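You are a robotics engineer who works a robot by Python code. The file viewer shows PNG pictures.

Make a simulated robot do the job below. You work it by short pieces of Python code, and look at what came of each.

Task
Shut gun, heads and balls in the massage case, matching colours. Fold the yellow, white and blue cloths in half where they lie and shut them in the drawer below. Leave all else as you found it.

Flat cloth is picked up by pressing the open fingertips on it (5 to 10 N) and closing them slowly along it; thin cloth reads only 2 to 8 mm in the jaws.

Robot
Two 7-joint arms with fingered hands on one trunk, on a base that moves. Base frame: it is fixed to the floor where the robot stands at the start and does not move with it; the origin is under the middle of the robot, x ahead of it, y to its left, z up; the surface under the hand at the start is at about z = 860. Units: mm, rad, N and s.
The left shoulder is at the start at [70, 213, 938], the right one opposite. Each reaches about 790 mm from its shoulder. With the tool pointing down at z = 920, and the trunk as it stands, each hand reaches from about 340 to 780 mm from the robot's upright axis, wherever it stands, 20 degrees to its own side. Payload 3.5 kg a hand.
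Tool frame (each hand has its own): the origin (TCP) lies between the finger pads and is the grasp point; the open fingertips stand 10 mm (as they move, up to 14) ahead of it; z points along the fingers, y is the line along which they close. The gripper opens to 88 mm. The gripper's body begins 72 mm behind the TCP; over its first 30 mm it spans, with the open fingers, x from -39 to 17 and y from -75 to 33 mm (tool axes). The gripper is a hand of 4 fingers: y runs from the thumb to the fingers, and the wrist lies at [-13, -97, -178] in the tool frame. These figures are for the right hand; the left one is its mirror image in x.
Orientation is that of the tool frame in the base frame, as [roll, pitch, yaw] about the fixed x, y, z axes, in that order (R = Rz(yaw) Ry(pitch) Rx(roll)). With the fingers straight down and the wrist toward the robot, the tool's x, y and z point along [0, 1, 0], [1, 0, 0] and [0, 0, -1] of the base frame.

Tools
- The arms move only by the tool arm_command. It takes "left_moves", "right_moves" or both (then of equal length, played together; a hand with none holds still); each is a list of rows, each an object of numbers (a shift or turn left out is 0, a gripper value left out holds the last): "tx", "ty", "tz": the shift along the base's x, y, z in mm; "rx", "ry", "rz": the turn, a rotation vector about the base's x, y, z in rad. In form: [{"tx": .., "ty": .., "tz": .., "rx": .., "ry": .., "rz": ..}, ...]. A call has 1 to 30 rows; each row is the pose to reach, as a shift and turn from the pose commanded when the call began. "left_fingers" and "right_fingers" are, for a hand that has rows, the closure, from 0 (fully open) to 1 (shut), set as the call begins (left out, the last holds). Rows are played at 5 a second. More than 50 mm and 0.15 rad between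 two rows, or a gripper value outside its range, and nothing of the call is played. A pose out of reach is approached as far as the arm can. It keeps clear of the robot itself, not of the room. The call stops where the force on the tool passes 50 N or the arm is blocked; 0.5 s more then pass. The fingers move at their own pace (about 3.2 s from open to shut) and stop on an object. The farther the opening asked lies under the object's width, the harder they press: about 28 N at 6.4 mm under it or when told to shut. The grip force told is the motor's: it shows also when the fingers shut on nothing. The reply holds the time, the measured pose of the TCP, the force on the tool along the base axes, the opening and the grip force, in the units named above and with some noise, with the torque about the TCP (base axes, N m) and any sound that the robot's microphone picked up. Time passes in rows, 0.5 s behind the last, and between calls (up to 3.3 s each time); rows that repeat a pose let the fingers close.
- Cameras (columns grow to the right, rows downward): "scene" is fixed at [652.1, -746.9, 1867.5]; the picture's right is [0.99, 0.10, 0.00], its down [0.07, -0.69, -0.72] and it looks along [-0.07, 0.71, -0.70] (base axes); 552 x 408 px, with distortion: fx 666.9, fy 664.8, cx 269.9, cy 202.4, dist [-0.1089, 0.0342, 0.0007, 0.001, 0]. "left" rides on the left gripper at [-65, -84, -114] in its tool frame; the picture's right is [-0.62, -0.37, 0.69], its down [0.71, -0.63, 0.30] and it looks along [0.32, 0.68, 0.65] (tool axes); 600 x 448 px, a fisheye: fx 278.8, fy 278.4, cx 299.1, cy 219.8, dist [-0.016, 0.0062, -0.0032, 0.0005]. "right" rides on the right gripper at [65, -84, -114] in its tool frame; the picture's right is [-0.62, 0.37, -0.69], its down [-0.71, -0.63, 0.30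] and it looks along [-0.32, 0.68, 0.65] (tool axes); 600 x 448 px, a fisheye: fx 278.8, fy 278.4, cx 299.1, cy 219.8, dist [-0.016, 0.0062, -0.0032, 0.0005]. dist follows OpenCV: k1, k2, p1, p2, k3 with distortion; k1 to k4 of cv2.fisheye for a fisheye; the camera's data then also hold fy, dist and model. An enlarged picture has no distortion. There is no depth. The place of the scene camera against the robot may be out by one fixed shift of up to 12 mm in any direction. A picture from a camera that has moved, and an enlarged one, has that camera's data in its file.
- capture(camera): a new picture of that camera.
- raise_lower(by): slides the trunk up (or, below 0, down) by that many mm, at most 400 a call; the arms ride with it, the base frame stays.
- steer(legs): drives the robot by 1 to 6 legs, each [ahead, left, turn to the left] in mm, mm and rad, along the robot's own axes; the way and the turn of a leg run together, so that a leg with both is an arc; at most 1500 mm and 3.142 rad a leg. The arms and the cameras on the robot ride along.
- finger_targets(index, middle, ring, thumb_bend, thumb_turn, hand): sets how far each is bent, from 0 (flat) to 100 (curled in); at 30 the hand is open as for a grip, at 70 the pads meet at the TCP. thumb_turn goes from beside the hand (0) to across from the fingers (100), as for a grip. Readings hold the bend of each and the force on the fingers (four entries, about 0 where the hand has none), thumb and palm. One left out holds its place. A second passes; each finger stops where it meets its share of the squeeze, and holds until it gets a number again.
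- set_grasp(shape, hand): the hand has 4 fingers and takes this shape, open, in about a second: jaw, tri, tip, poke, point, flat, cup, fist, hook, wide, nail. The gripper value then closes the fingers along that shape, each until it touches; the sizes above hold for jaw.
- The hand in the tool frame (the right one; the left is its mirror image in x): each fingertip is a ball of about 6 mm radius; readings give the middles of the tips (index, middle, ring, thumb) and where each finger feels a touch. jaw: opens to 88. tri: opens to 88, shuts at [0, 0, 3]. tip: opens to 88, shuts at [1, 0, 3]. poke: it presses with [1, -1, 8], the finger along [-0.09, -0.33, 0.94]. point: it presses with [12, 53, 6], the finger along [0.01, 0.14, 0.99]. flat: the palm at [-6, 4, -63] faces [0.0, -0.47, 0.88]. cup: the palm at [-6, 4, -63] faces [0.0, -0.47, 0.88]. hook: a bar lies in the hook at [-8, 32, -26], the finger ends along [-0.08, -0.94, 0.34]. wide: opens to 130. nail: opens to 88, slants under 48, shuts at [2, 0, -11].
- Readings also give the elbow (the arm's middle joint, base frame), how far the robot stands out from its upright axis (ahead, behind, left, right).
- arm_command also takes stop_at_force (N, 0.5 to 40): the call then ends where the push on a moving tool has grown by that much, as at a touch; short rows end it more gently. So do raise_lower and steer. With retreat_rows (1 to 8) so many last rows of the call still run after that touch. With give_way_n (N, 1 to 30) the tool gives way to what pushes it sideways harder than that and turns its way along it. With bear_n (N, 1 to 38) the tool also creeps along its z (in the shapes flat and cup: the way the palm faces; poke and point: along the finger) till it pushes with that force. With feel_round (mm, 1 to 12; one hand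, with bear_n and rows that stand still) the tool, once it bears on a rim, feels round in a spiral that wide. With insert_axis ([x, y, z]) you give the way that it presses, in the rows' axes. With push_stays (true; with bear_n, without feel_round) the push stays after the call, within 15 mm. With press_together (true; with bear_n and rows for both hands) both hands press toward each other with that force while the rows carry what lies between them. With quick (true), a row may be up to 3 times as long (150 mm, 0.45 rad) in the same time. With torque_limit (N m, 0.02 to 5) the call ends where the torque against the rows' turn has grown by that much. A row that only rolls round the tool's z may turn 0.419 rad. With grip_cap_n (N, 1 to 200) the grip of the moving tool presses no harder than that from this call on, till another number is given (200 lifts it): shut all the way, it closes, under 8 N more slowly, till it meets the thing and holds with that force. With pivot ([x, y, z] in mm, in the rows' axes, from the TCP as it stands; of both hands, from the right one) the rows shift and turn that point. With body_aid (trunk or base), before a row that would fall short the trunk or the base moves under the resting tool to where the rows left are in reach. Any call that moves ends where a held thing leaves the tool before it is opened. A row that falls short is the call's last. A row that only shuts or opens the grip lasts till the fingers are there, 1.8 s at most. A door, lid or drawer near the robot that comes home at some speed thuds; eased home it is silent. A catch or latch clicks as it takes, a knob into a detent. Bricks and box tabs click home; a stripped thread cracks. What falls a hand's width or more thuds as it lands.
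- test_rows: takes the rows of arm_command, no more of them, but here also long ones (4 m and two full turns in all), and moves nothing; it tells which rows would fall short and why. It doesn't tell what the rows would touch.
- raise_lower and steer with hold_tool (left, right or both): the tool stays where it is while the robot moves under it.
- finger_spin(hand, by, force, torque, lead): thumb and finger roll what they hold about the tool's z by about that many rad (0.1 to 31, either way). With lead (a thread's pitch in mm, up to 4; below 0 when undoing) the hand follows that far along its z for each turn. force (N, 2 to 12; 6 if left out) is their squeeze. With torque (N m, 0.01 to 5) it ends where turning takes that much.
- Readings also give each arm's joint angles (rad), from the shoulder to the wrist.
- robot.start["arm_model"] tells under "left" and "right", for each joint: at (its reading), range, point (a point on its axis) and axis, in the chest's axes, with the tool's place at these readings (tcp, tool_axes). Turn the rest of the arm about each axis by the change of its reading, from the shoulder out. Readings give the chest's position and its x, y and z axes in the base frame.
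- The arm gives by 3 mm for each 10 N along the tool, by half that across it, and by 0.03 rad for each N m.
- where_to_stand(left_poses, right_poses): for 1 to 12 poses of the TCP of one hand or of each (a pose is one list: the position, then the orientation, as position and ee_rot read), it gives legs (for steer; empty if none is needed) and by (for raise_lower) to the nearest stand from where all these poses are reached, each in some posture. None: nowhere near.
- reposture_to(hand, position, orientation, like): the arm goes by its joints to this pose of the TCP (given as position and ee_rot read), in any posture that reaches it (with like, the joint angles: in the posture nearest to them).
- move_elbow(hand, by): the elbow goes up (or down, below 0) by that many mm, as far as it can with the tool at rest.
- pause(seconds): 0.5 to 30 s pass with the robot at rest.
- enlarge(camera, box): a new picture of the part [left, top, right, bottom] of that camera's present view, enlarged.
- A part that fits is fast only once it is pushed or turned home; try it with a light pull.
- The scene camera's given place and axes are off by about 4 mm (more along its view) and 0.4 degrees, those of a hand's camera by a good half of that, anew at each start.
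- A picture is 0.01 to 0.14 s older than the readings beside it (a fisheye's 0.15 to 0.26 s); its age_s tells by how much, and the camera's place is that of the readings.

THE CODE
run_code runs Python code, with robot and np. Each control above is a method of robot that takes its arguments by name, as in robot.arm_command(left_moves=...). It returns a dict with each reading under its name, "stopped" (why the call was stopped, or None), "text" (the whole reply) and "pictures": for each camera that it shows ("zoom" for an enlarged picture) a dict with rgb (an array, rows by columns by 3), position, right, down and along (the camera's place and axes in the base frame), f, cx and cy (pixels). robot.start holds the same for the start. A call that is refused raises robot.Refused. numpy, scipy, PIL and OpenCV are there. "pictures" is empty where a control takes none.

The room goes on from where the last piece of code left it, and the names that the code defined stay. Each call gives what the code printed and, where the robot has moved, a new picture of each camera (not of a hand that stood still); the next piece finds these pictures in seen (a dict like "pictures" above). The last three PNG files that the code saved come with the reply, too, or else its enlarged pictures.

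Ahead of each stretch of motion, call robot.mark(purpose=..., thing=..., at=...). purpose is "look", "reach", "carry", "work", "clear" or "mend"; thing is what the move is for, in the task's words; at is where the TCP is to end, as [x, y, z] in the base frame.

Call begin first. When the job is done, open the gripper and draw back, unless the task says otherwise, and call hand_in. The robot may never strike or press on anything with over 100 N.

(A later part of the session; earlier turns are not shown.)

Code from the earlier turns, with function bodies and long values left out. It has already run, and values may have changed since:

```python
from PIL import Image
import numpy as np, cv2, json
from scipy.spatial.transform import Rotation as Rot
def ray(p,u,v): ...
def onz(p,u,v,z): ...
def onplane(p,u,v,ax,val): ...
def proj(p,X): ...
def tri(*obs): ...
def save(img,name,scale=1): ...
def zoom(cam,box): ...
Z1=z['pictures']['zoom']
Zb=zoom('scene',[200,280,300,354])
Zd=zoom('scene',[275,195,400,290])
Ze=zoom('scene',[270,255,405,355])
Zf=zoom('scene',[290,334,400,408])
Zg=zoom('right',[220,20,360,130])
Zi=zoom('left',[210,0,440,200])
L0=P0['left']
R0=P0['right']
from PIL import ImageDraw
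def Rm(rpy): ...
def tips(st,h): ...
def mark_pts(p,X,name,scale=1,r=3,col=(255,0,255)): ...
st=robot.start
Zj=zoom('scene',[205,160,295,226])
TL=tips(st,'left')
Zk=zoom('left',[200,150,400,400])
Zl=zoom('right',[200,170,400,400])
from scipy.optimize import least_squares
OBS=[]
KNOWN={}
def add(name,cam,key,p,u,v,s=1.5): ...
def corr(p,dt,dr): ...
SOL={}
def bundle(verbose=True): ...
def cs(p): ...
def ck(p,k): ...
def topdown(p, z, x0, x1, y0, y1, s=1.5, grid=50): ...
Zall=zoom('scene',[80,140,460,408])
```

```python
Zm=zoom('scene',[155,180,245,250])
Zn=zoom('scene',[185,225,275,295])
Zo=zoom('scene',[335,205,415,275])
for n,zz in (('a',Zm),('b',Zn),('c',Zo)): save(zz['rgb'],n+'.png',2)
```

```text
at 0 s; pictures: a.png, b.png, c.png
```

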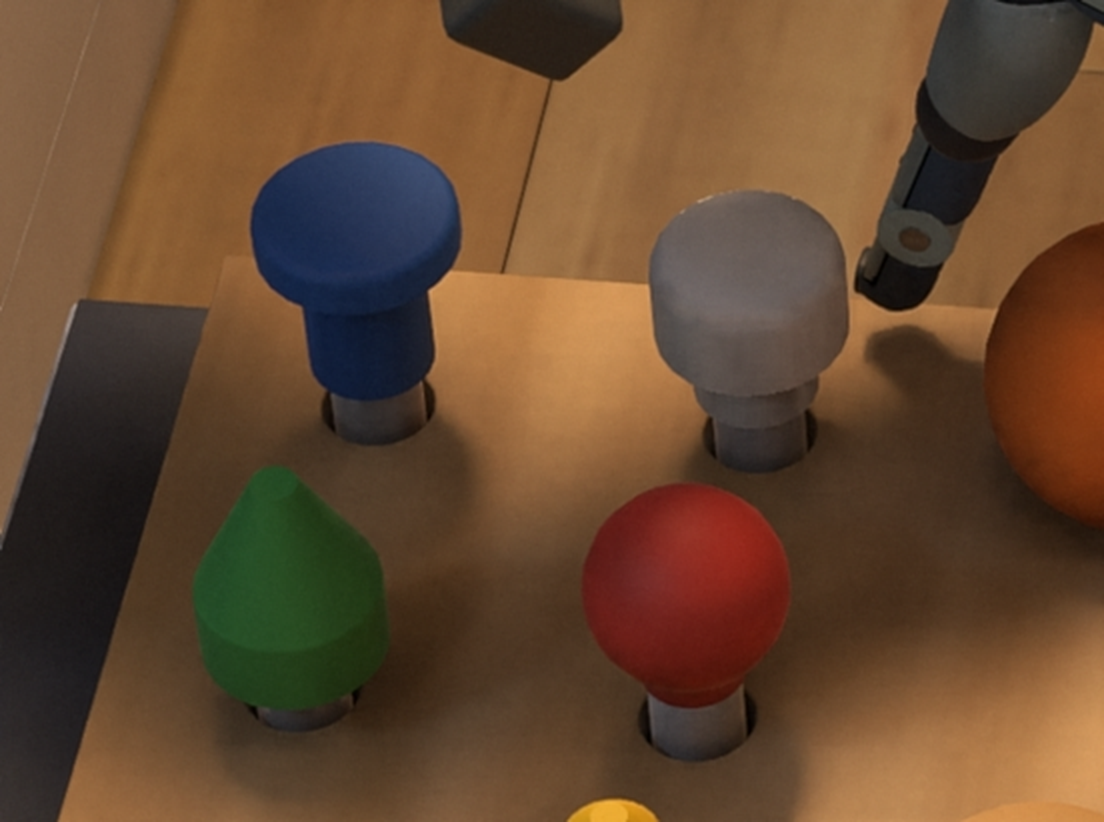

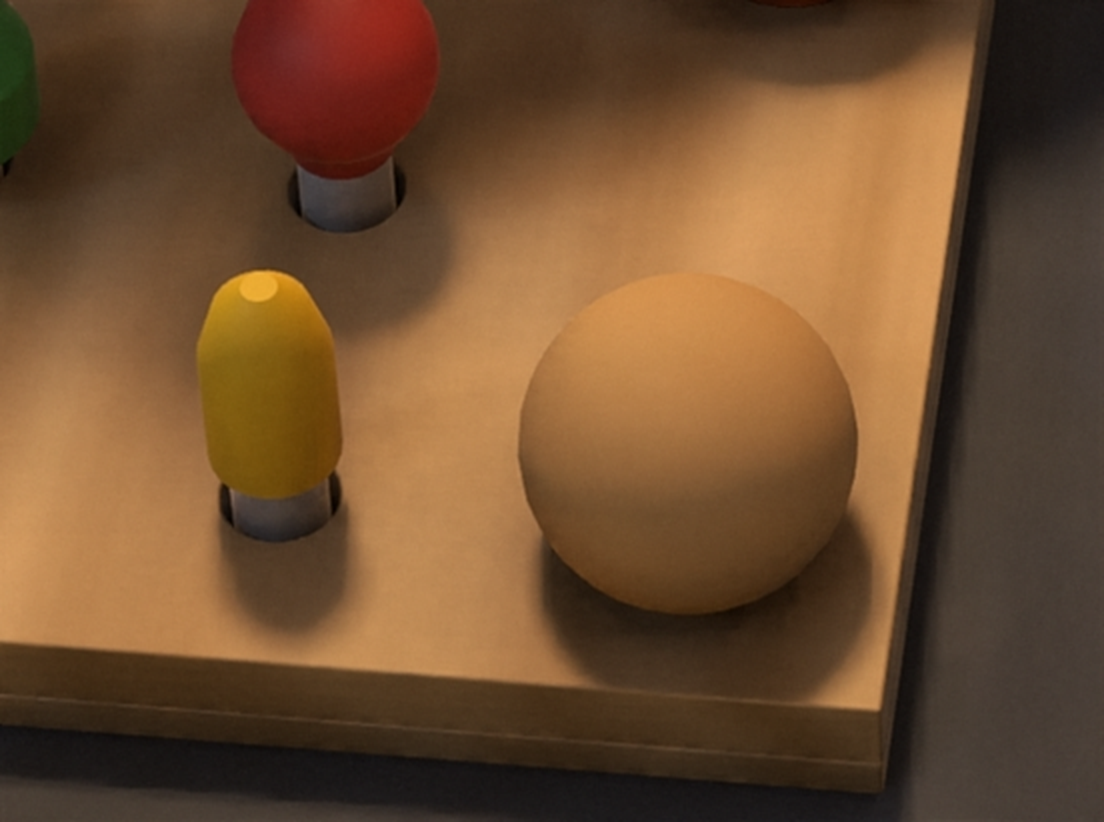

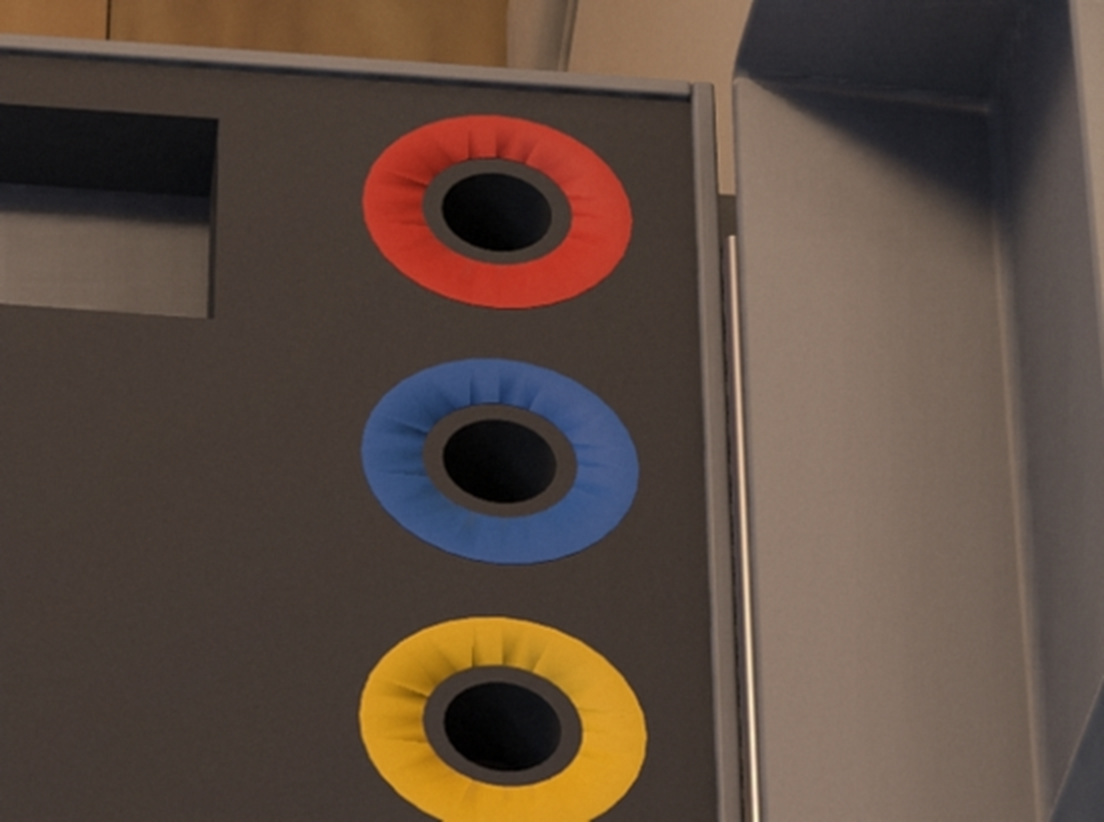

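```python
def h2(u,v,s=2): return (u+.5)/s-.5,(v+.5)/s-.5
m=cs(Zm); n_=cs(Zn); o_=cs(Zo)
def vert_h(p,base,u,v):
    o,d=ray(p,u,v)
    t=((base[:2]-o[:2])@d[:2])/(d[:2]@d[:2]); X=o+t*d
    return X
b=onz(n_,*h2(884,792),860); print('board corner bottom',b, vert_h(n_,b,*h2(881,710)), vert_h(n_,b,*h2(883,762)))
zb=880
H={}
for nm,p,hole,top,wid in [('blue',m,(378,404),(356,200),(251,461)),('white',m,(760,429),(748,250),(651,848)),('green',m,(303,688),(274,482),(194,388)),('red',m,(698,717),(686,588),(583,790)),('yellow',n_,(280,497),(258,287),(197,340))]:
    c=onz(p,*h2(*hole),zb); t=vert_h(p,c,*h2(*top))
    dist=(t-p['position'])@p['along']
    print(nm,c,t,'width',(wid[1]-wid[0])/2*dist/p['f'])
    H[nm]=c
c=H['red']; dist=(c-m['position'])@m['along']; print('hole',(757-639)/2*dist/m['f'],'stem',(746-649)/2*dist/m['f'])
for nm,uv in (('red',(497,211)),('blue',(500,460)),('yel',(502,725))): print(nm,onz(o_,*h2(*uv),889))
print('hole',np.linalg.norm(onz(o_,*h2(443,457),889)-onz(o_,*h2(556,463),889)))
c=SOL['P']['wb']; dist=(c-n_['position'])@n_['along']; print('ball',(857-519)/2*dist/n_['f'], onz(n_,*h2(688,443),900))
e=cs(Ze)
print('wood hole',onz(e,151,110,889),np.linalg.norm(onz(e,103,108,889)-onz(e,198,113,889)))
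print('orange hole',onz(e,238,225,889),np.linalg.norm(onz(e,188,222,889)-onz(e,288,228,889)))
print('white hole',onz(e,412,253,889),'green',onz(e,410,148,889))
b=onz(e,492,365,860); print('case corner',b,vert_h(e,b,501,322))
d_=cs(Zd)
for uv in [(104,72),(314,87),(312,160),(223,155),(215,303),(121,296),(132,148),(97,146)]: print(onz(d_,*uv,889))
b=onz(d_,314,87,889); print('pocket floor',vert_h(d_,b,311,126))
Zp=zoom('scene',[380,125,470,215]); Zq=zoom('scene',[380,240,470,345])
for n,zz in (('a',Zp),('b',Zq)): save(zz['rgb'],n+'.png',2)
```

```text
board corner bottom [551.1  21.  860. ] [551.   21.  881.1] [551.1  21.  867.8]
blue [379.9 192.1 880. ] [380.8 192.4 929.7] width 36.0371967519044
white [447.9 192.5 880. ] [448.4 192.6 923.8] width 33.78638588534447
green [380.2 124.2 880. ] [380.5 124.3 930.3] width 32.075769281590766
red [448.1 124.1 880. ] [448.2 124.1 911.9] width 34.43075602722256
yellow [448.1  56.1 880. ] [448.3  56.1 931.6] width 22.69782621414767
hole 19.965484067818373 stem 16.412304699816797
red [758.3 195.5 889. ]
blue [758.5 137.7 889. ]
yel [758.4  79.9 889. ]
hole 18.761271684978606
ball 54.550616523545884 [515.9  57.2 900. ]
wood hole [641.   31.9 889. ] 43.33383550529679
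orange hole [683.  -28.6 889. ] 43.837668744909195
white hole [758.9 -36.1 889. ] green [758.4  21.5 889. ]
case corner [796.  -70.6 860. ] [795.8 -70.5 892.3]
[610.5 213.3 889. ]
[710.1 212.9 889. ]
[710.1 165.6 889. ]
[669.1 164.7 889. ]
[669.3  75.3 889. ]
[627.9  75.3 889. ]
[627.  165.1 889. ]
[610.7 164.8 889. ]
pocket floor [710.6 212.9 862.4]
at 0 s; pictures: a.png, b.png
```

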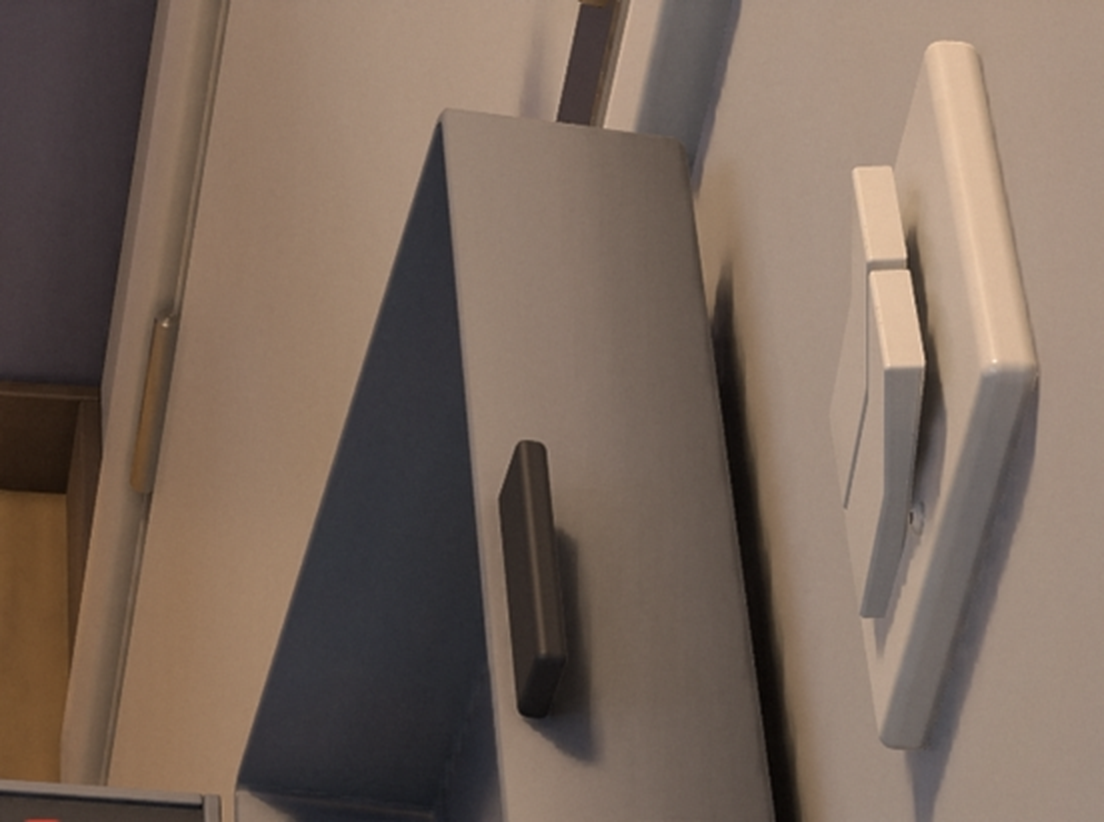

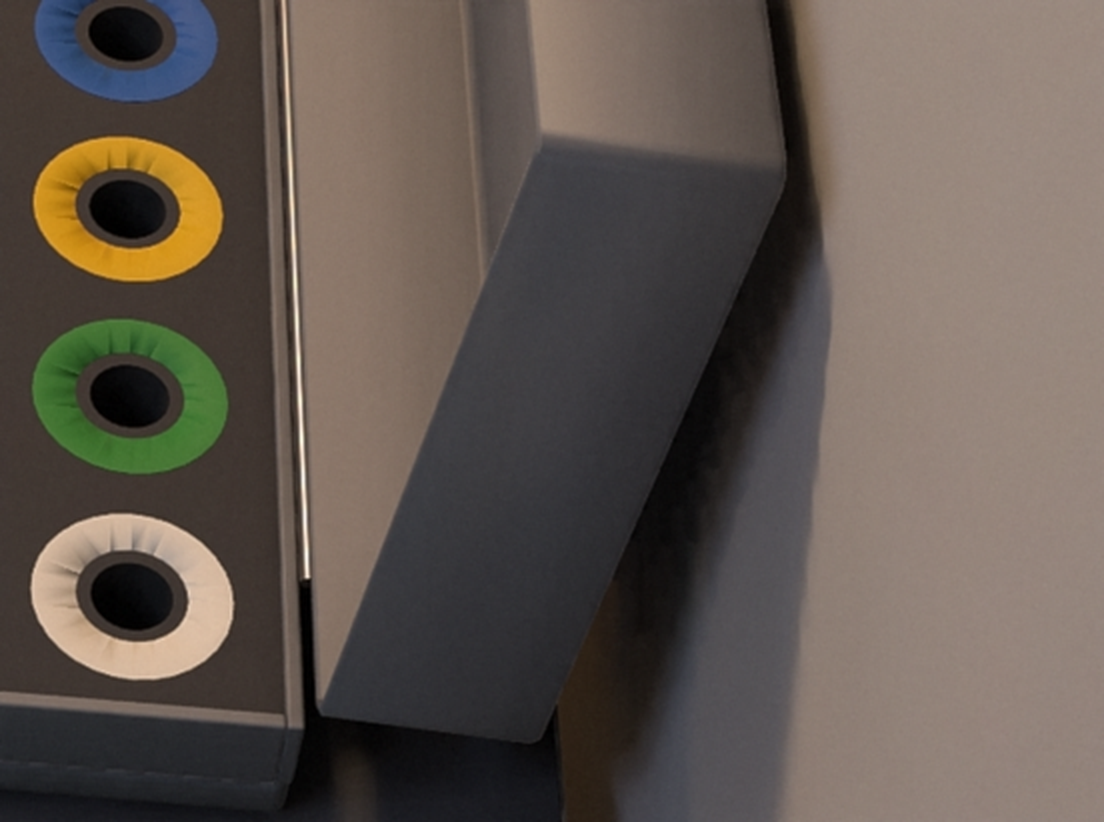

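```python
q=cs(Zq); p_=cs(Zp)
for uv in [(322,712),(543,742),(541,140),(785,172),(306,578)]: print(onplane(q,*h2(*uv),1,-71))
print('far rim',onplane(p_,*h2(443,112),1,231),onplane(p_,*h2(683,142),1,231))
for uv in [(532,443),(548,657),(533,715),(500,497)]: print('tab',onz(p_,*h2(*uv),1095),onz(p_,*h2(*uv),1110),onplane(p_,*h2(*uv),0,832))
f_=cs(Zf)
topdown(f_,897,620,820,-240,-100,5,10).save('a.png')
topdown(f_,880,620,820,-240,-100,5,10).save('b.png')
print(robot.where_to_stand(left_poses=[[758,196,935,np.pi,0,np.pi/2],[758,-36,935,np.pi,0,np.pi/2],[380,192,920,np.pi,0,np.pi/2],[380,124,920,np.pi,0,np.pi/2]]))
```

```text
[799.4 -71.  899.2]
[848.7 -71.  894.7]
[ 816.9  -71.  1095.3]
[ 864.6  -71.  1091.1]
[789.8 -71.  948. ]
far rim [ 817.4  231.  1087.4] [ 866.2  231.  1083.3]
tab [ 827.4  122.4 1095. ] [ 824.   105.3 1110. ] [ 832.   145.9 1074.4]
tab [ 826.6   63.8 1095. ] [ 823.2   47.8 1110. ] [ 832.    89.3 1071. ]
tab [ 822.9   48.3 1095. ] [ 819.6   32.6 1110. ] [ 832.    91.3 1053.8]
tab [ 820.4  106.6 1095. ] [ 817.2   89.8 1110. ] [ 832.   166.3 1041.6]
{'stopped': None, 'text': 'legs: [[0.0, -150.0, 0.0], [0.0, 0.0, -1.047]]\nby: 300.0', 'legs': [[0.0, -150.0, 0.0], [0.0, 0.0, -1.047]], 'by': 300.0, 'pictures': {}}
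at 0 s; pictures: scene, a.png, b.png
```

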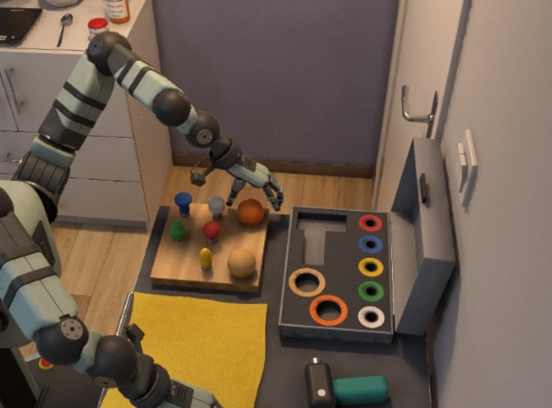

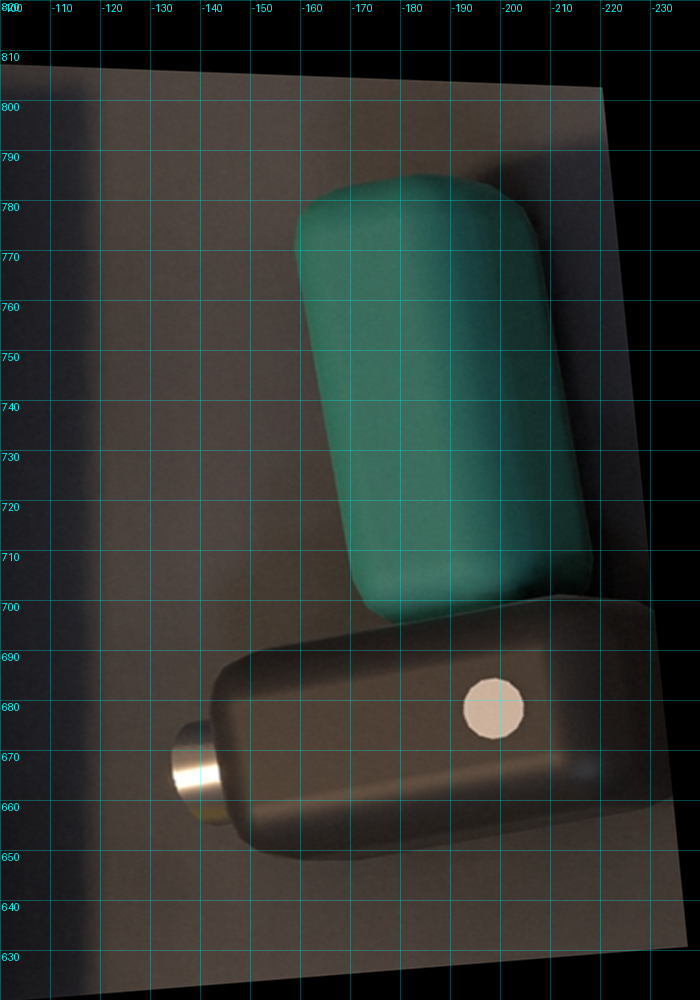

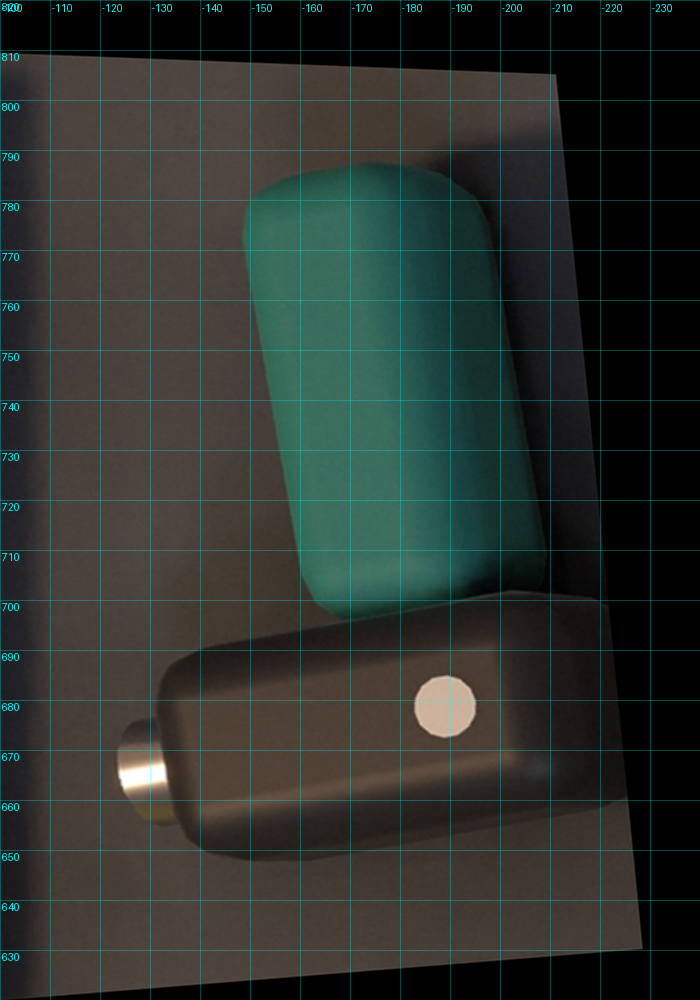

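```python
Zr=zoom('scene',[0,290,140,408])
save(Zr['rgb'],'a.png',2)
Zs=zoom('scene',[0,0,280,250])
save(Zs['rgb'],'b.png',2)
AM=robot.start['arm_model']
def fk(h,q,full=False):
    m=AM[h]; T=np.eye(4); pts=[]
    for i in range(7):
        a=np.array(m['axis'][i]); a=a/np.linalg.norm(a); p=np.array(m['point'][i])
        pts.append((T@np.r_[p,1])[:3])
        R=Rot.from_rotvec(a*(q[i]-m['at'][i])).as_matrix()
        A=np.eye(4); A[:3,:3]=R; A[:3,3]=p-R@p
        T=T@A
    pos=(T@np.r_[m['tcp'],1])[:3]; R=T[:3,:3]@np.array(m['tool_axes']).T
    return (pos,R,np.array(pts)) if full else (pos,R)
for e in (0.035,0.2,0.4,0.6,0.8,1.0):
    q=np.array(AM['left']['at']); q[3]=e
    p,R,pts=fk('left',q,True); print(e,np.linalg.norm(pts[5]-pts[1]))
print(robot.test_rows(left_moves=[{'tx':0,'tz':80},{'tx':200,'tz':80},{'tx':220,'tz':80},{'tx':241,'tz':80}])['text'])
```

```text
0.035 558.554637199874
0.2 560.6294551008921
0.4 558.1155977404047
0.6 550.1179505851326
0.8 536.7205543978616
1.0 518.0647601412988
left hand would fall short: row 3, 4 (row 3: the arm is stretched; short by 19.0 mm and 0.0 rad; the last pose is in reach with the trunk moved by 200.0 mm; with body_aid the robot looks for a place from which the rows are in reach)
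left fingertips at the last pose, as now bent (base frame): [[806.0, 214.0, 972.0], [807.0, 228.0, 971.0], [807.0, 242.0, 974.0], [707.0, 219.0, 974.0]]
at 0 s; pictures: scene, a.png, b.png
```

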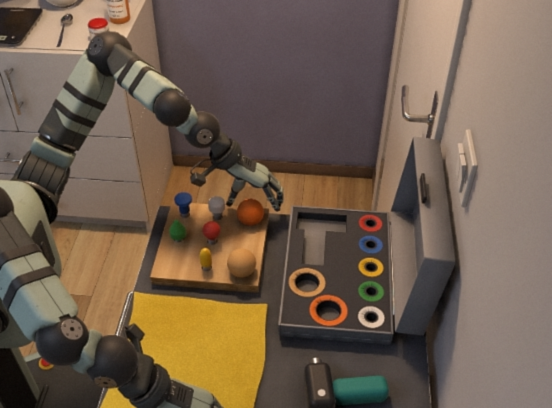

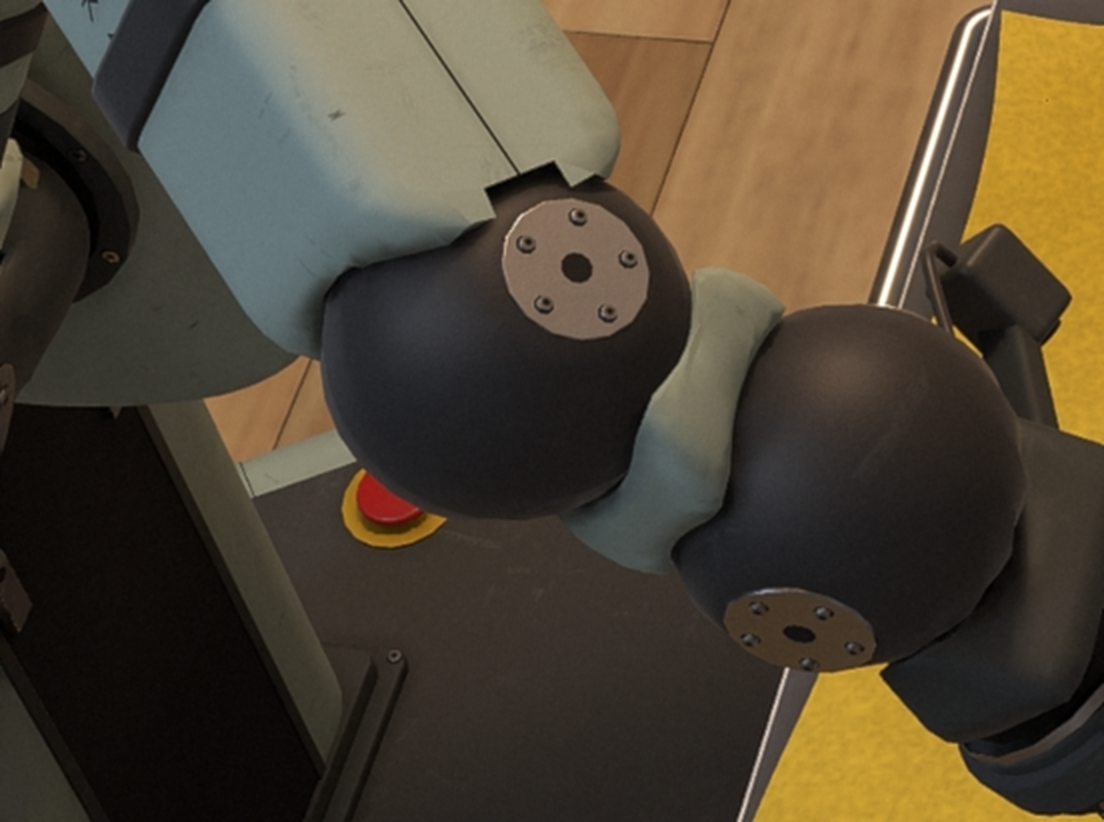

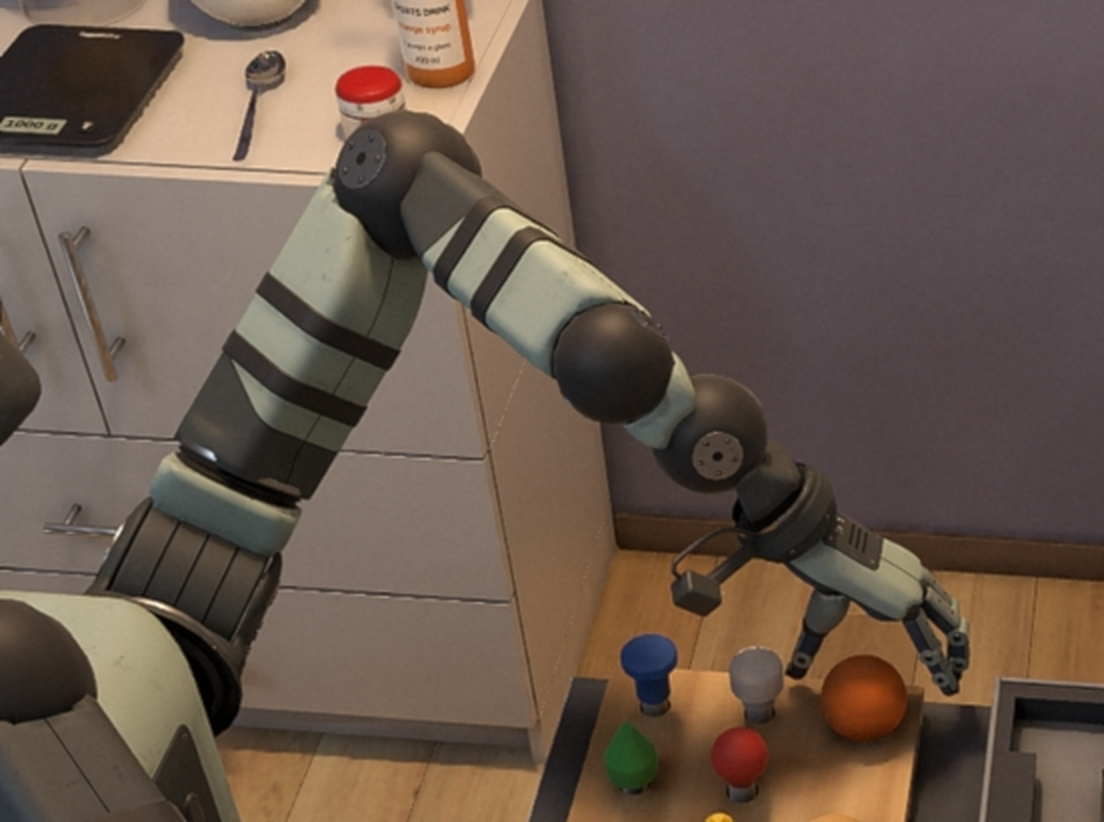

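```python
Zt=zoom('right',[85,370,165,448]); 
Zu=zoom('right',[215,170,290,260])
def bright(img,g=0.6): return (255*(img/255.)**g).astype(np.uint8)
save(bright(Zt['rgb']),'a.png',1.5); save(bright(Zu['rgb']),'b.png',1.5)
r_=cs(Zr)
for z_ in (150,200,250,300):
    print(z_,onz(r_,*h2(245,465),z_),onz(r_,*h2(335,432),z_),onz(r_,*h2(393,510),z_))
s_=cs(Zs); print('left cabinet corner',onz(s_,*h2(535,790),0),onz(s_,*h2(618,548),0))
```

```text
150 [-195.9  250.2  150. ] [-162.1  270.6  150. ] [-122.7  234.6  150. ]
200 [-170.9  221.1  200. ] [-138.1  240.8  200. ] [-99.8 205.9 200. ]
250 [-146.   191.9  250. ] [-114.2  211.   250. ] [-77.  177.2 250. ]
300 [-121.   162.7  300. ] [-90.2 181.3 300. ] [-54.2 148.5 300. ]
left cabinet corner [ 16.6 886.2   0. ] [  25.7 1321.     0. ]
at 0 s; pictures: a.png, b.png
```

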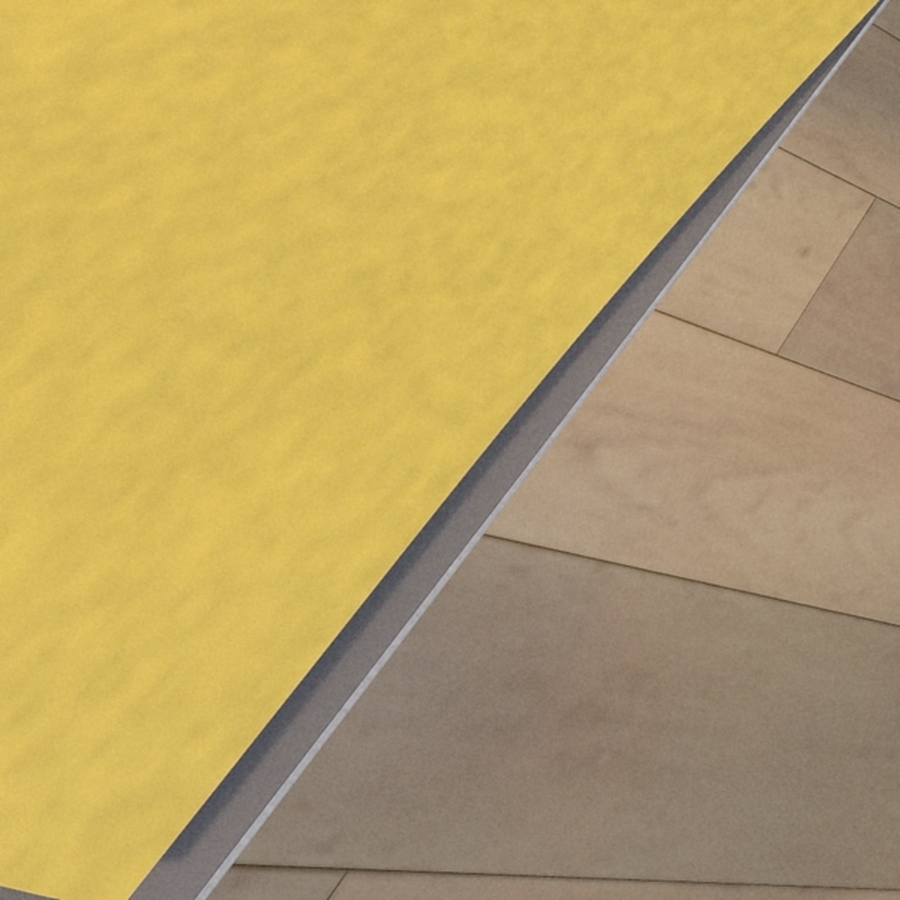

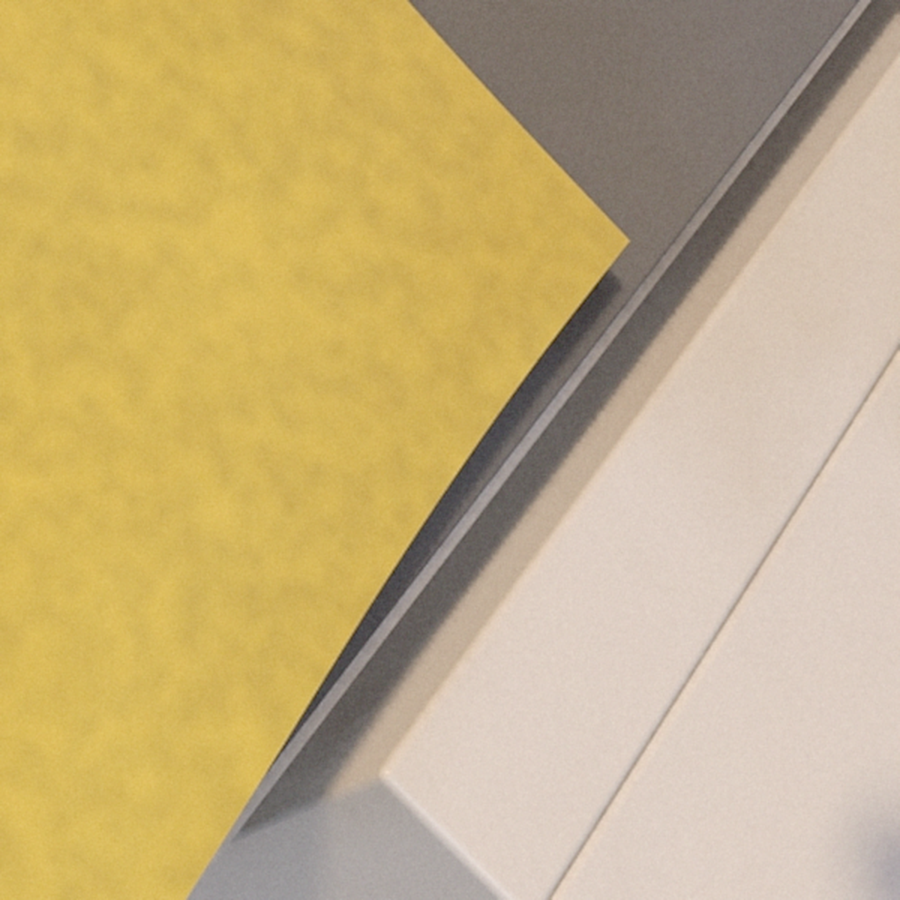

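```python
D=np.pi/180
def Rz(a): return Rot.from_euler('z',a).as_matrix()
RDOWN=np.array([[0,1,0],[1,0,0],[0,0,-1.]])  # columns x,y,z (symmetric)
def Rtool(head,fwd=0,side=0):
    # head: heading of tool y (deg); fwd: fingers tip toward heading (deg); side: fingers tip toward heading+90 (deg)
    return Rz(head*D)@Rot.from_euler('y',-fwd*D).as_matrix()@Rot.from_euler('x',side*D).as_matrix()@RDOWN
def rpy(R): return Rot.from_matrix(R).as_euler('xyz')
def ik(h,pos,R,stand,q0=None,tries=1):
    bx,by,bh,cz=stand
    Rb=Rz(bh*D); p=Rb.T@(np.array(pos,float)-[bx,by,cz]); Rl=Rb.T@R
    rg=np.array(AM[h]['range']); best=None
    rs=np.random.RandomState(0)
    for t in range(tries):
        qs=np.array(AM[h]['at']) if q0 is None else np.array(q0)
        if t: qs=qs+rs.randn(7)*0.6
        qs=np.clip(qs,rg[:,0]+.06,rg[:,1]-.06)
        def f(q):
            a,B=fk(h,q); return np.r_[a-p,Rot.from_matrix(B@Rl.T).as_rotvec()*200,(q-qs)*0.3]
        so=least_squares(f,qs,bounds=(rg[:,0]+.05,rg[:,1]-.05),max_nfev=60)
        e=np.linalg.norm(so.fun[:6])
        if best is None or e<best[0]: best=(e,so.x)
        if e<1: break
    return best
poses={'gunpick':([715,-185,888],Rtool(100)),'gunup':([715,-185,960],Rtool(100)),'gunplace':([648,148,890],Rtool(0)),
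'blue':([380,192,920],Rtool(45)),'green':([380,124,905],Rtool(45)),'yellow':([448,56,910],Rtool(45)),'greenup':([380,124,980],Rtool(45)),
'redhole':([758,196,915],Rtool(30)),'redup':([758,196,960],Rtool(30)),'whitehole':([758,-36,915],Rtool(10)),'lid':([826,80,1105],Rtool(20,20))}
for stand in [(30,60,30,1090),(35,40,35,1120),(35,20,40,1120),(35,40,40,1180)]:
    print(stand)
    for k,(p,R) in poses.items():
        e,q=ik('right',p,R,stand,tries=3)
        _,_,pts=fk('right',q,True)
        print('  ',k,round(e,1),np.round(q,2).tolist(),round(np.linalg.norm(pts[5]-pts[1])))
```

```text
(30, 60, 30, 1090)
   gunpick 0.0 [1.85, 1.01, 0.33, 0.51, -0.35, -1.57, -1.71] 581
   gunup 0.0 [2.04, 0.98, 0.25, 0.5, -0.32, -1.69, -1.65] 582
   gunplace 0.0 [2.35, -0.35, -0.26, 1.75, -0.03, -0.11, 0.71] 423
   blue 5.3 [2.06, 0.41, 1.45, 2.46, 1.42, 0.27, 0.24] 248
   green 45.4 [1.98, 0.64, 1.48, 2.46, 1.42, 0.16, -0.0] 248
   yellow 30.8 [1.68, 1.2, 1.81, 2.46, 1.42, 0.14, -0.58] 248
   greenup 35.2 [2.24, 0.68, 1.58, 2.46, 1.42, -0.14, -0.0] 248
   redhole 0.0 [2.06, -0.07, -0.43, 1.03, -0.44, -0.34, 0.29] 536
   redup 0.0 [2.14, -0.06, -0.42, 1.01, -0.46, -0.43, 0.3] 538
   whitehole 0.0 [2.26, 0.13, -0.67, 1.48, -0.46, -0.13, 0.18] 470
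   lid 0.0 [2.38, 0.07, -0.57, 1.11, -0.44, -0.23, 0.24] 526
(35, 40, 35, 1120)
   gunpick 0.0 [1.99, 1.12, 0.09, 0.7, -0.55, -1.41, -1.58] 565
   gunup 0.0 [2.25, 1.09, -0.06, 0.72, -0.57, -1.52, -1.48] 562
   gunplace 0.0 [2.28, -0.35, -0.32, 1.79, -0.03, -0.04, 0.79] 413
   blue 7.9 [2.03, 0.37, 1.34, 2.46, 1.42, 0.36, 0.36] 248
   green 49.8 [1.93, 0.59, 1.37, 2.46, 1.42, 0.28, 0.12] 248
   yellow 41.3 [2.41, -0.35, -0.76, 2.46, -1.03, 0.23, -0.5] 249
   greenup 46.3 [2.2, 0.64, 1.48, 2.46, 1.42, -0.07, 0.09] 248
   redhole 0.0 [2.04, -0.05, -0.47, 1.14, -0.41, -0.23, 0.3] 523
   redup 0.0 [2.13, -0.05, -0.47, 1.14, -0.44, -0.32, 0.3] 523
   whitehole 0.0 [2.24, 0.18, -0.7, 1.57, -0.43, -0.02, 0.17] 454
   lid 0.0 [2.4, 0.07, -0.63, 1.28, -0.42, -0.11, 0.22] 502
(35, 20, 40, 1120)
   gunpick 0.0 [2.19, 1.18, -0.19, 0.79, -0.69, -1.34, -1.49] 553
   gunup 0.0 [2.47, 1.14, -0.34, 0.81, -0.71, -1.46, -1.37] 550
   gunplace 0.0 [2.26, -0.35, -0.41, 1.82, -0.08, -0.03, 0.84] 407
   blue 8.8 [2.06, 0.39, 1.29, 2.46, 1.42, 0.35, 0.42] 248
   green 52.1 [1.99, 0.58, 1.31, 2.46, 1.42, 0.26, 0.21] 248
   yellow 47.6 [2.38, -0.35, -0.84, 2.46, -1.05, 0.22, -0.45] 249
   greenup 48.5 [2.26, 0.64, 1.42, 2.46, 1.42, -0.09, 0.16] 248
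   redhole 0.0 [2.07, -0.0, -0.5, 1.2, -0.4, -0.21, 0.3] 515
   redup 0.0 [2.16, -0.01, -0.51, 1.2, -0.43, -0.29, 0.3] 515
   whitehole 0.0 [2.27, 0.22, -0.75, 1.63, -0.42, 0.0, 0.16] 443
   lid 0.0 [2.44, 0.1, -0.69, 1.35, -0.41, -0.09, 0.21] 493
(35, 40, 40, 1180)
   gunpick 0.0 [1.8, 1.24, 0.2, 0.67, -0.47, -1.35, -1.73] 569
   gunup 0.0 [2.25, 1.21, -0.19, 0.75, -0.62, -1.42, -1.55] 559
   gunplace 0.0 [2.09, -0.33, -0.45, 1.82, -0.07, 0.12, 0.88] 408
   blue 12.9 [1.89, 0.36, 1.15, 2.46, 1.42, 0.59, 0.46] 248
   green 52.2 [1.71, 0.65, 1.24, 2.46, 1.42, 0.61, 0.15] 248
   yellow 40.7 [1.94, -0.27, -1.0, 2.46, -1.42, 0.51, -0.73] 248
   greenup 64.7 [2.03, 0.68, 1.35, 2.46, 1.42, 0.14, 0.1] 248
   redhole 0.0 [1.96, 0.03, -0.5, 1.22, -0.38, -0.08, 0.27] 513
   redup 0.0 [2.06, 0.02, -0.52, 1.25, -0.41, -0.15, 0.26] 507
   whitehole 0.0 [2.13, 0.31, -0.71, 1.59, -0.42, 0.12, 0.13] 450
   lid 0.0 [2.37, 0.14, -0.69, 1.44, -0.41, 0.08, 0.16] 477
at 0 s; pictures: none, as the robot has not moved
```

```python
poses={'gunpick':([715,-185,888],Rtool(100)),'gunup':([700,-150,960],Rtool(90)),'gunplace':([648,148,890],Rtool(0)),
'blue':([380,192,920],Rtool(55)),'green':([380,124,905],Rtool(90)),'yellow':([448,56,910],Rtool(70)),'red':([448,124,910],Rtool(45)),'white':([448,192,910],Rtool(45)),'greenup':([380,124,980],Rtool(90)),
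'redhole':([758,196,915],Rtool(30)),'redup':([758,196,960],Rtool(30)),'whitehole':([758,-36,915],Rtool(10)),'lid':([826,80,1105],Rtool(20,20))}
for stand in [(0,0,40,1100),(0,0,40,1220),(0,0,35,1200)]:
    print(stand)
    for k,(p,R) in poses.items():
        e,q=ik('right',p,R,stand,tries=3)
        _,_,pts=fk('right',q,True)
        print('  ',k,round(e,1),np.round(q,2).tolist(),round(np.linalg.norm(pts[5]-pts[1])))
```

```text
(0, 0, 40, 1100)
   gunpick 0.0 [1.93, 1.13, 0.23, 0.55, -0.36, -1.51, -1.66] 579
   gunup 0.0 [2.45, 1.01, -0.38, 0.87, -0.82, -1.25, -1.08] 540
   gunplace 0.0 [2.22, -0.31, -0.46, 1.64, -0.11, -0.17, 0.83] 445
   blue 0.0 [2.82, -0.35, 0.11, 2.39, -0.26, 0.29, 0.08] 269
   green 0.0 [2.6, -0.17, -0.42, 2.45, -0.92, 0.1, -1.04] 252
   yellow 0.0 [2.6, -0.02, -0.67, 2.45, -0.9, 0.11, -0.99] 252
   red 0.0 [2.67, -0.35, -0.3, 2.42, -0.51, 0.34, -0.07] 260
   white 0.0 [2.67, -0.35, -0.05, 2.24, -0.25, 0.24, 0.17] 308
   greenup 0.0 [2.87, -0.24, -0.46, 2.43, -0.95, -0.16, -0.87] 258
   redhole 0.0 [1.97, 0.09, -0.43, 0.87, -0.37, -0.42, 0.31] 555
   redup 0.0 [2.05, 0.1, -0.43, 0.85, -0.38, -0.51, 0.31] 556
   whitehole 0.0 [2.24, 0.24, -0.71, 1.43, -0.4, -0.14, 0.23] 479
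   lid 0.0 [2.34, 0.18, -0.63, 1.05, -0.37, -0.26, 0.26] 535
(0, 0, 40, 1220)
   gunpick 4.2 [1.23, 1.0, 0.85, 0.2, -0.0, -1.5, -2.09] 592
   gunup 0.0 [2.02, 1.08, -0.16, 0.82, -0.82, -1.06, -1.21] 545
   gunplace 0.0 [1.93, -0.22, -0.34, 1.51, 0.08, -0.0, 0.85] 469
   blue 0.0 [2.33, -0.35, 0.12, 2.29, -0.09, 0.65, 0.1] 295
   green 0.0 [2.11, -0.1, -0.37, 2.31, -0.98, 0.42, -1.22] 287
   yellow 0.0 [2.15, 0.16, -0.53, 2.32, -0.95, 0.44, -1.17] 284
   red 0.0 [2.19, -0.35, -0.3, 2.3, -0.46, 0.72, -0.02] 292
   white 0.0 [2.24, -0.35, -0.05, 2.13, -0.13, 0.55, 0.22] 335
   greenup 0.0 [2.42, -0.13, -0.4, 2.42, -0.93, 0.24, -1.13] 259
   redhole 0.0 [1.69, 0.12, -0.38, 0.72, -0.3, -0.29, 0.32] 569
   redup 0.0 [1.81, 0.1, -0.41, 0.81, -0.33, -0.32, 0.32] 561
   whitehole 0.0 [1.94, 0.32, -0.59, 1.33, -0.34, 0.06, 0.26] 496
   lid 0.0 [2.17, 0.18, -0.6, 1.19, -0.32, 0.04, 0.25] 517
(0, 0, 35, 1200)
   gunpick 5.4 [1.34, 0.9, 0.75, 0.2, -0.0, -1.51, -2.04] 592
   gunup 0.0 [1.96, 0.98, -0.03, 0.78, -0.78, -1.11, -1.19] 550
   gunplace 0.0 [1.94, -0.35, -0.39, 1.44, -0.0, -0.09, 0.9] 480
   blue 0.0 [2.41, -0.35, 0.23, 2.25, -0.05, 0.55, 0.08] 306
   green 0.0 [2.2, -0.23, -0.33, 2.27, -0.96, 0.36, -1.11] 294
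   yellow 0.0 [2.21, 0.0, -0.48, 2.3, -0.92, 0.39, -1.04] 290
   red 0.0 [2.31, -0.35, -0.16, 2.27, -0.36, 0.61, -0.01] 301
   white 0.0 [2.32, -0.35, 0.07, 2.09, -0.08, 0.45, 0.18] 346
   greenup 0.0 [2.49, -0.25, -0.34, 2.36, -0.95, 0.17, -1.01] 273
   redhole 0.0 [1.64, 0.07, -0.28, 0.52, -0.25, -0.45, 0.27] 582
   redup 0.0 [1.77, 0.05, -0.33, 0.63, -0.29, -0.46, 0.3] 575
   whitehole 0.0 [1.96, 0.21, -0.56, 1.28, -0.34, -0.02, 0.3] 504
   lid 0.0 [2.14, 0.11, -0.54, 1.07, -0.32, -0.06, 0.29] 534
at 0 s; pictures: none, as the robot has not moved
```

```python
from scipy.spatial.transform import Slerp
ST={'s':robot.start}
def upd(r):
    if 'right_position' in r: ST['s']=r
    return r
def pose(h):
    s=ST['s']; return np.array(s[h+'_position'],float),Rm(s[h+'_ee_rot'])
def head_of(R): return np.degrees(np.arctan2(R[1,1],R[0,1]))
def show(r,hands=('right',)):
    if r.get('stopped'): print('STOPPED:',r['stopped'])
    for h in hands:
        R=Rm(r[h+'_ee_rot'])
        print(h,'pos',r[h+'_position'],'head %.1f'%head_of(R),'z',np.round(R[:,2],3).tolist(),'F',r[h+'_ft_force'],'T',r[h+'_torque'],'w',r[h+'_grip_width'],'gf',r[h+'_gripper_force'],'ff',r[h+'_finger forces'])
    print('t',r['t'],'base',r['robot x, y, heading'],'chest',r['chest position'])
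    extra=[l for l in r['text'].split('\n') if not any(l.startswith(k) for k in ('t:','left_','right_','trunk travel','robot x','stands out','chest ','at '))]
    if extra: print('  >>',' | '.join(extra))
def path(p0,R0,wps,step=40,ang=0.13,blend=30,ease=True):
    """wps: list of (pos,R or None). returns list of (pos,R) with rounded corners"""
    P=[np.array(p0,float)];Rs=[R0]
    for p,R in wps:
        P.append(np.array(p,float)); Rs.append(Rs[-1] if R is None else R)
    # dense samples
    seg=[]
    for i in range(len(P)-1):
        L=np.linalg.norm(P[i+1]-P[i]); A=np.linalg.norm(Rot.from_matrix(Rs[i+1]@Rs[i].T).as_rotvec())
        seg.append(max(L/step,A/ang,1e-3))
    T=np.r_[0,np.cumsum(seg)]
    sl=Slerp(T,Rot.from_matrix(np.array(Rs)))
    def lin(t): return np.array([np.interp(t,T,[p[k] for p in P]) for k in range(3)])
    def at(t):
        for i in range(1,len(P)-1):
            La=np.linalg.norm(P[i]-P[i-1]);Lb=np.linalg.norm(P[i+1]-P[i])
            if min(La,Lb)<1e-3 or blend<=0: continue
            da=min(blend,La*.45)/La*seg[i-1]; db=min(blend,Lb*.45)/Lb*seg[i]
            if T[i]-da<t<T[i]+db:
                u=(t-T[i]+da)/(da+db)
                return (1-u)**2*lin(T[i]-da)+2*u*(1-u)*P[i]+u*u*lin(T[i]+db)
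        return lin(t)
    tot=T[-1]
    if ease and tot>1.2:
        n=int(np.ceil(tot+1.0)); w=np.ones(n); w[0]=.6; w[-1]=.4
        ts=np.cumsum(w)/w.sum()*tot
    else:
        n=max(1,int(np.ceil(tot-1e-6))); ts=np.arange(1,n+1)/n*tot
    ts=np.minimum(ts,tot)
    return [(at(t),sl(t).as_matrix()) for t in ts]
def rows(p0,R0,L):
    out=[]
    for p,R in L:
        d=p-p0; r=Rot.from_matrix(R@R0.T).as_rotvec()
        out.append(dict(tx=float(d[0]),ty=float(d[1]),tz=float(d[2]),rx=float(r[0]),ry=float(r[1]),rz=float(r[2])))
    return out
def go(h,wps,fing=None,step=40,ang=0.13,blend=30,hold=0,test=False,quiet=False,ease=True,**kw):
    p0,R0=pose(h); L=path(p0,R0,wps,step,ang,blend,ease); L+= [L[-1]]*hold
    if test:
        idx=np.unique(np.linspace(0,len(L)-1,min(30,len(L))).round().astype(int))
        print(len(L),'rows:',robot.test_rows(**{h+'_moves':rows(p0,R0,[L[i] for i in idx])})['text']); return
    while L:
        c,L=L[:30],L[30:]
        a={h+'_moves':rows(p0,R0,c)}
        if fing is not None: a[h+'_fingers']=float(fing)
        r=upd(robot.arm_command(**a,**kw))
        if r['stopped']: break
        p0,R0=c[-1]
    if not quiet or r['stopped']: show(r,(h,))
    return r
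def mark(purpose,thing,at): robot.mark(purpose=purpose,thing=thing,at=[float(round(a)) for a in at])
def clo(w): return float(np.clip(1-w/88,0,1))
mark('reach','gun',[715,-185,890])
r=upd(robot.raise_lower(by=225)); show(r,('left','right'))
```

```text
left pos [517.6, 220.5, 1118.1] head 0.0 z [-0.011, 0.002, -1.0] F [0.1, 0.1, -0.1] T [0.0, 0.0, -0.02] w 87.6 gf 0.0 ff [0.1, 0.0, 0.0, 0.0, 0.0, 0.1]
right pos [489.8, -275.8, 1138.7] head 0.4 z [-0.006, -0.002, -1.0] F [0.0, -0.2, -0.4] T [0.04, -0.03, 0.01] w 87.6 gf 0.0 ff [0.0, 0.0, 0.0, 0.0, 0.1, 0.1]
t 3.4 base [-1.4, 1.8, -0.003] chest [3.5, 0.6, 1163.0]
at 3 s; pictures: scene, right, left
```

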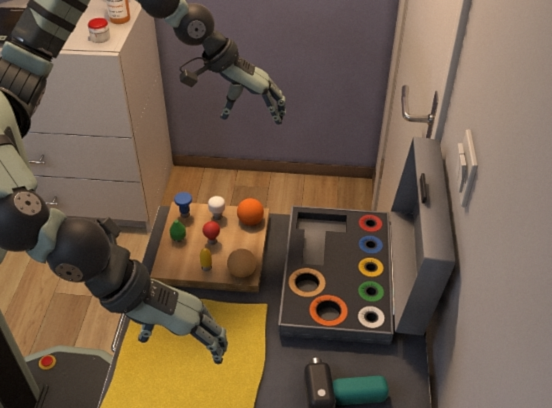

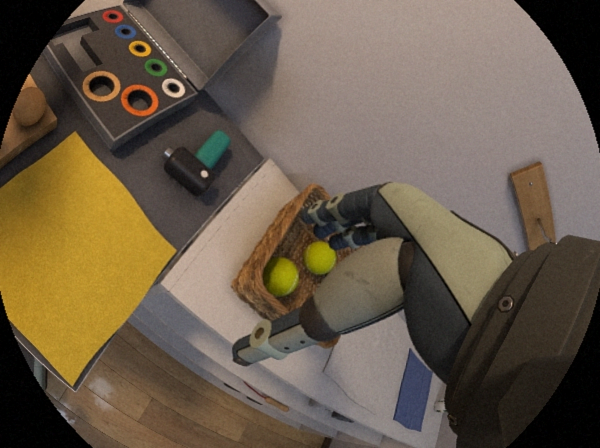

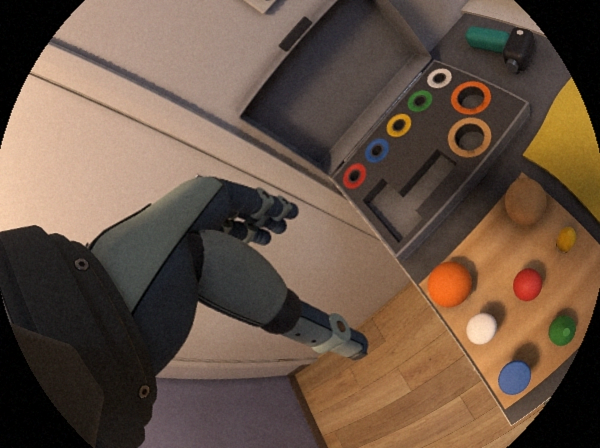

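```python
P1=dict(seen); st1=ST['s']
Y1=zoom('right',[300,300,460,448])
Y2=zoom('right',[150,115,245,210])
Y3=zoom('right',[50,0,200,150])
save(bright(Y1['rgb'],.8),'a.png',1.5); save(bright(Y2['rgb'],.7),'b.png',1.5); save(Y3['rgb'],'c.png',1.5)
```

```text
at 3 s; pictures: a.png, b.png, c.png
```

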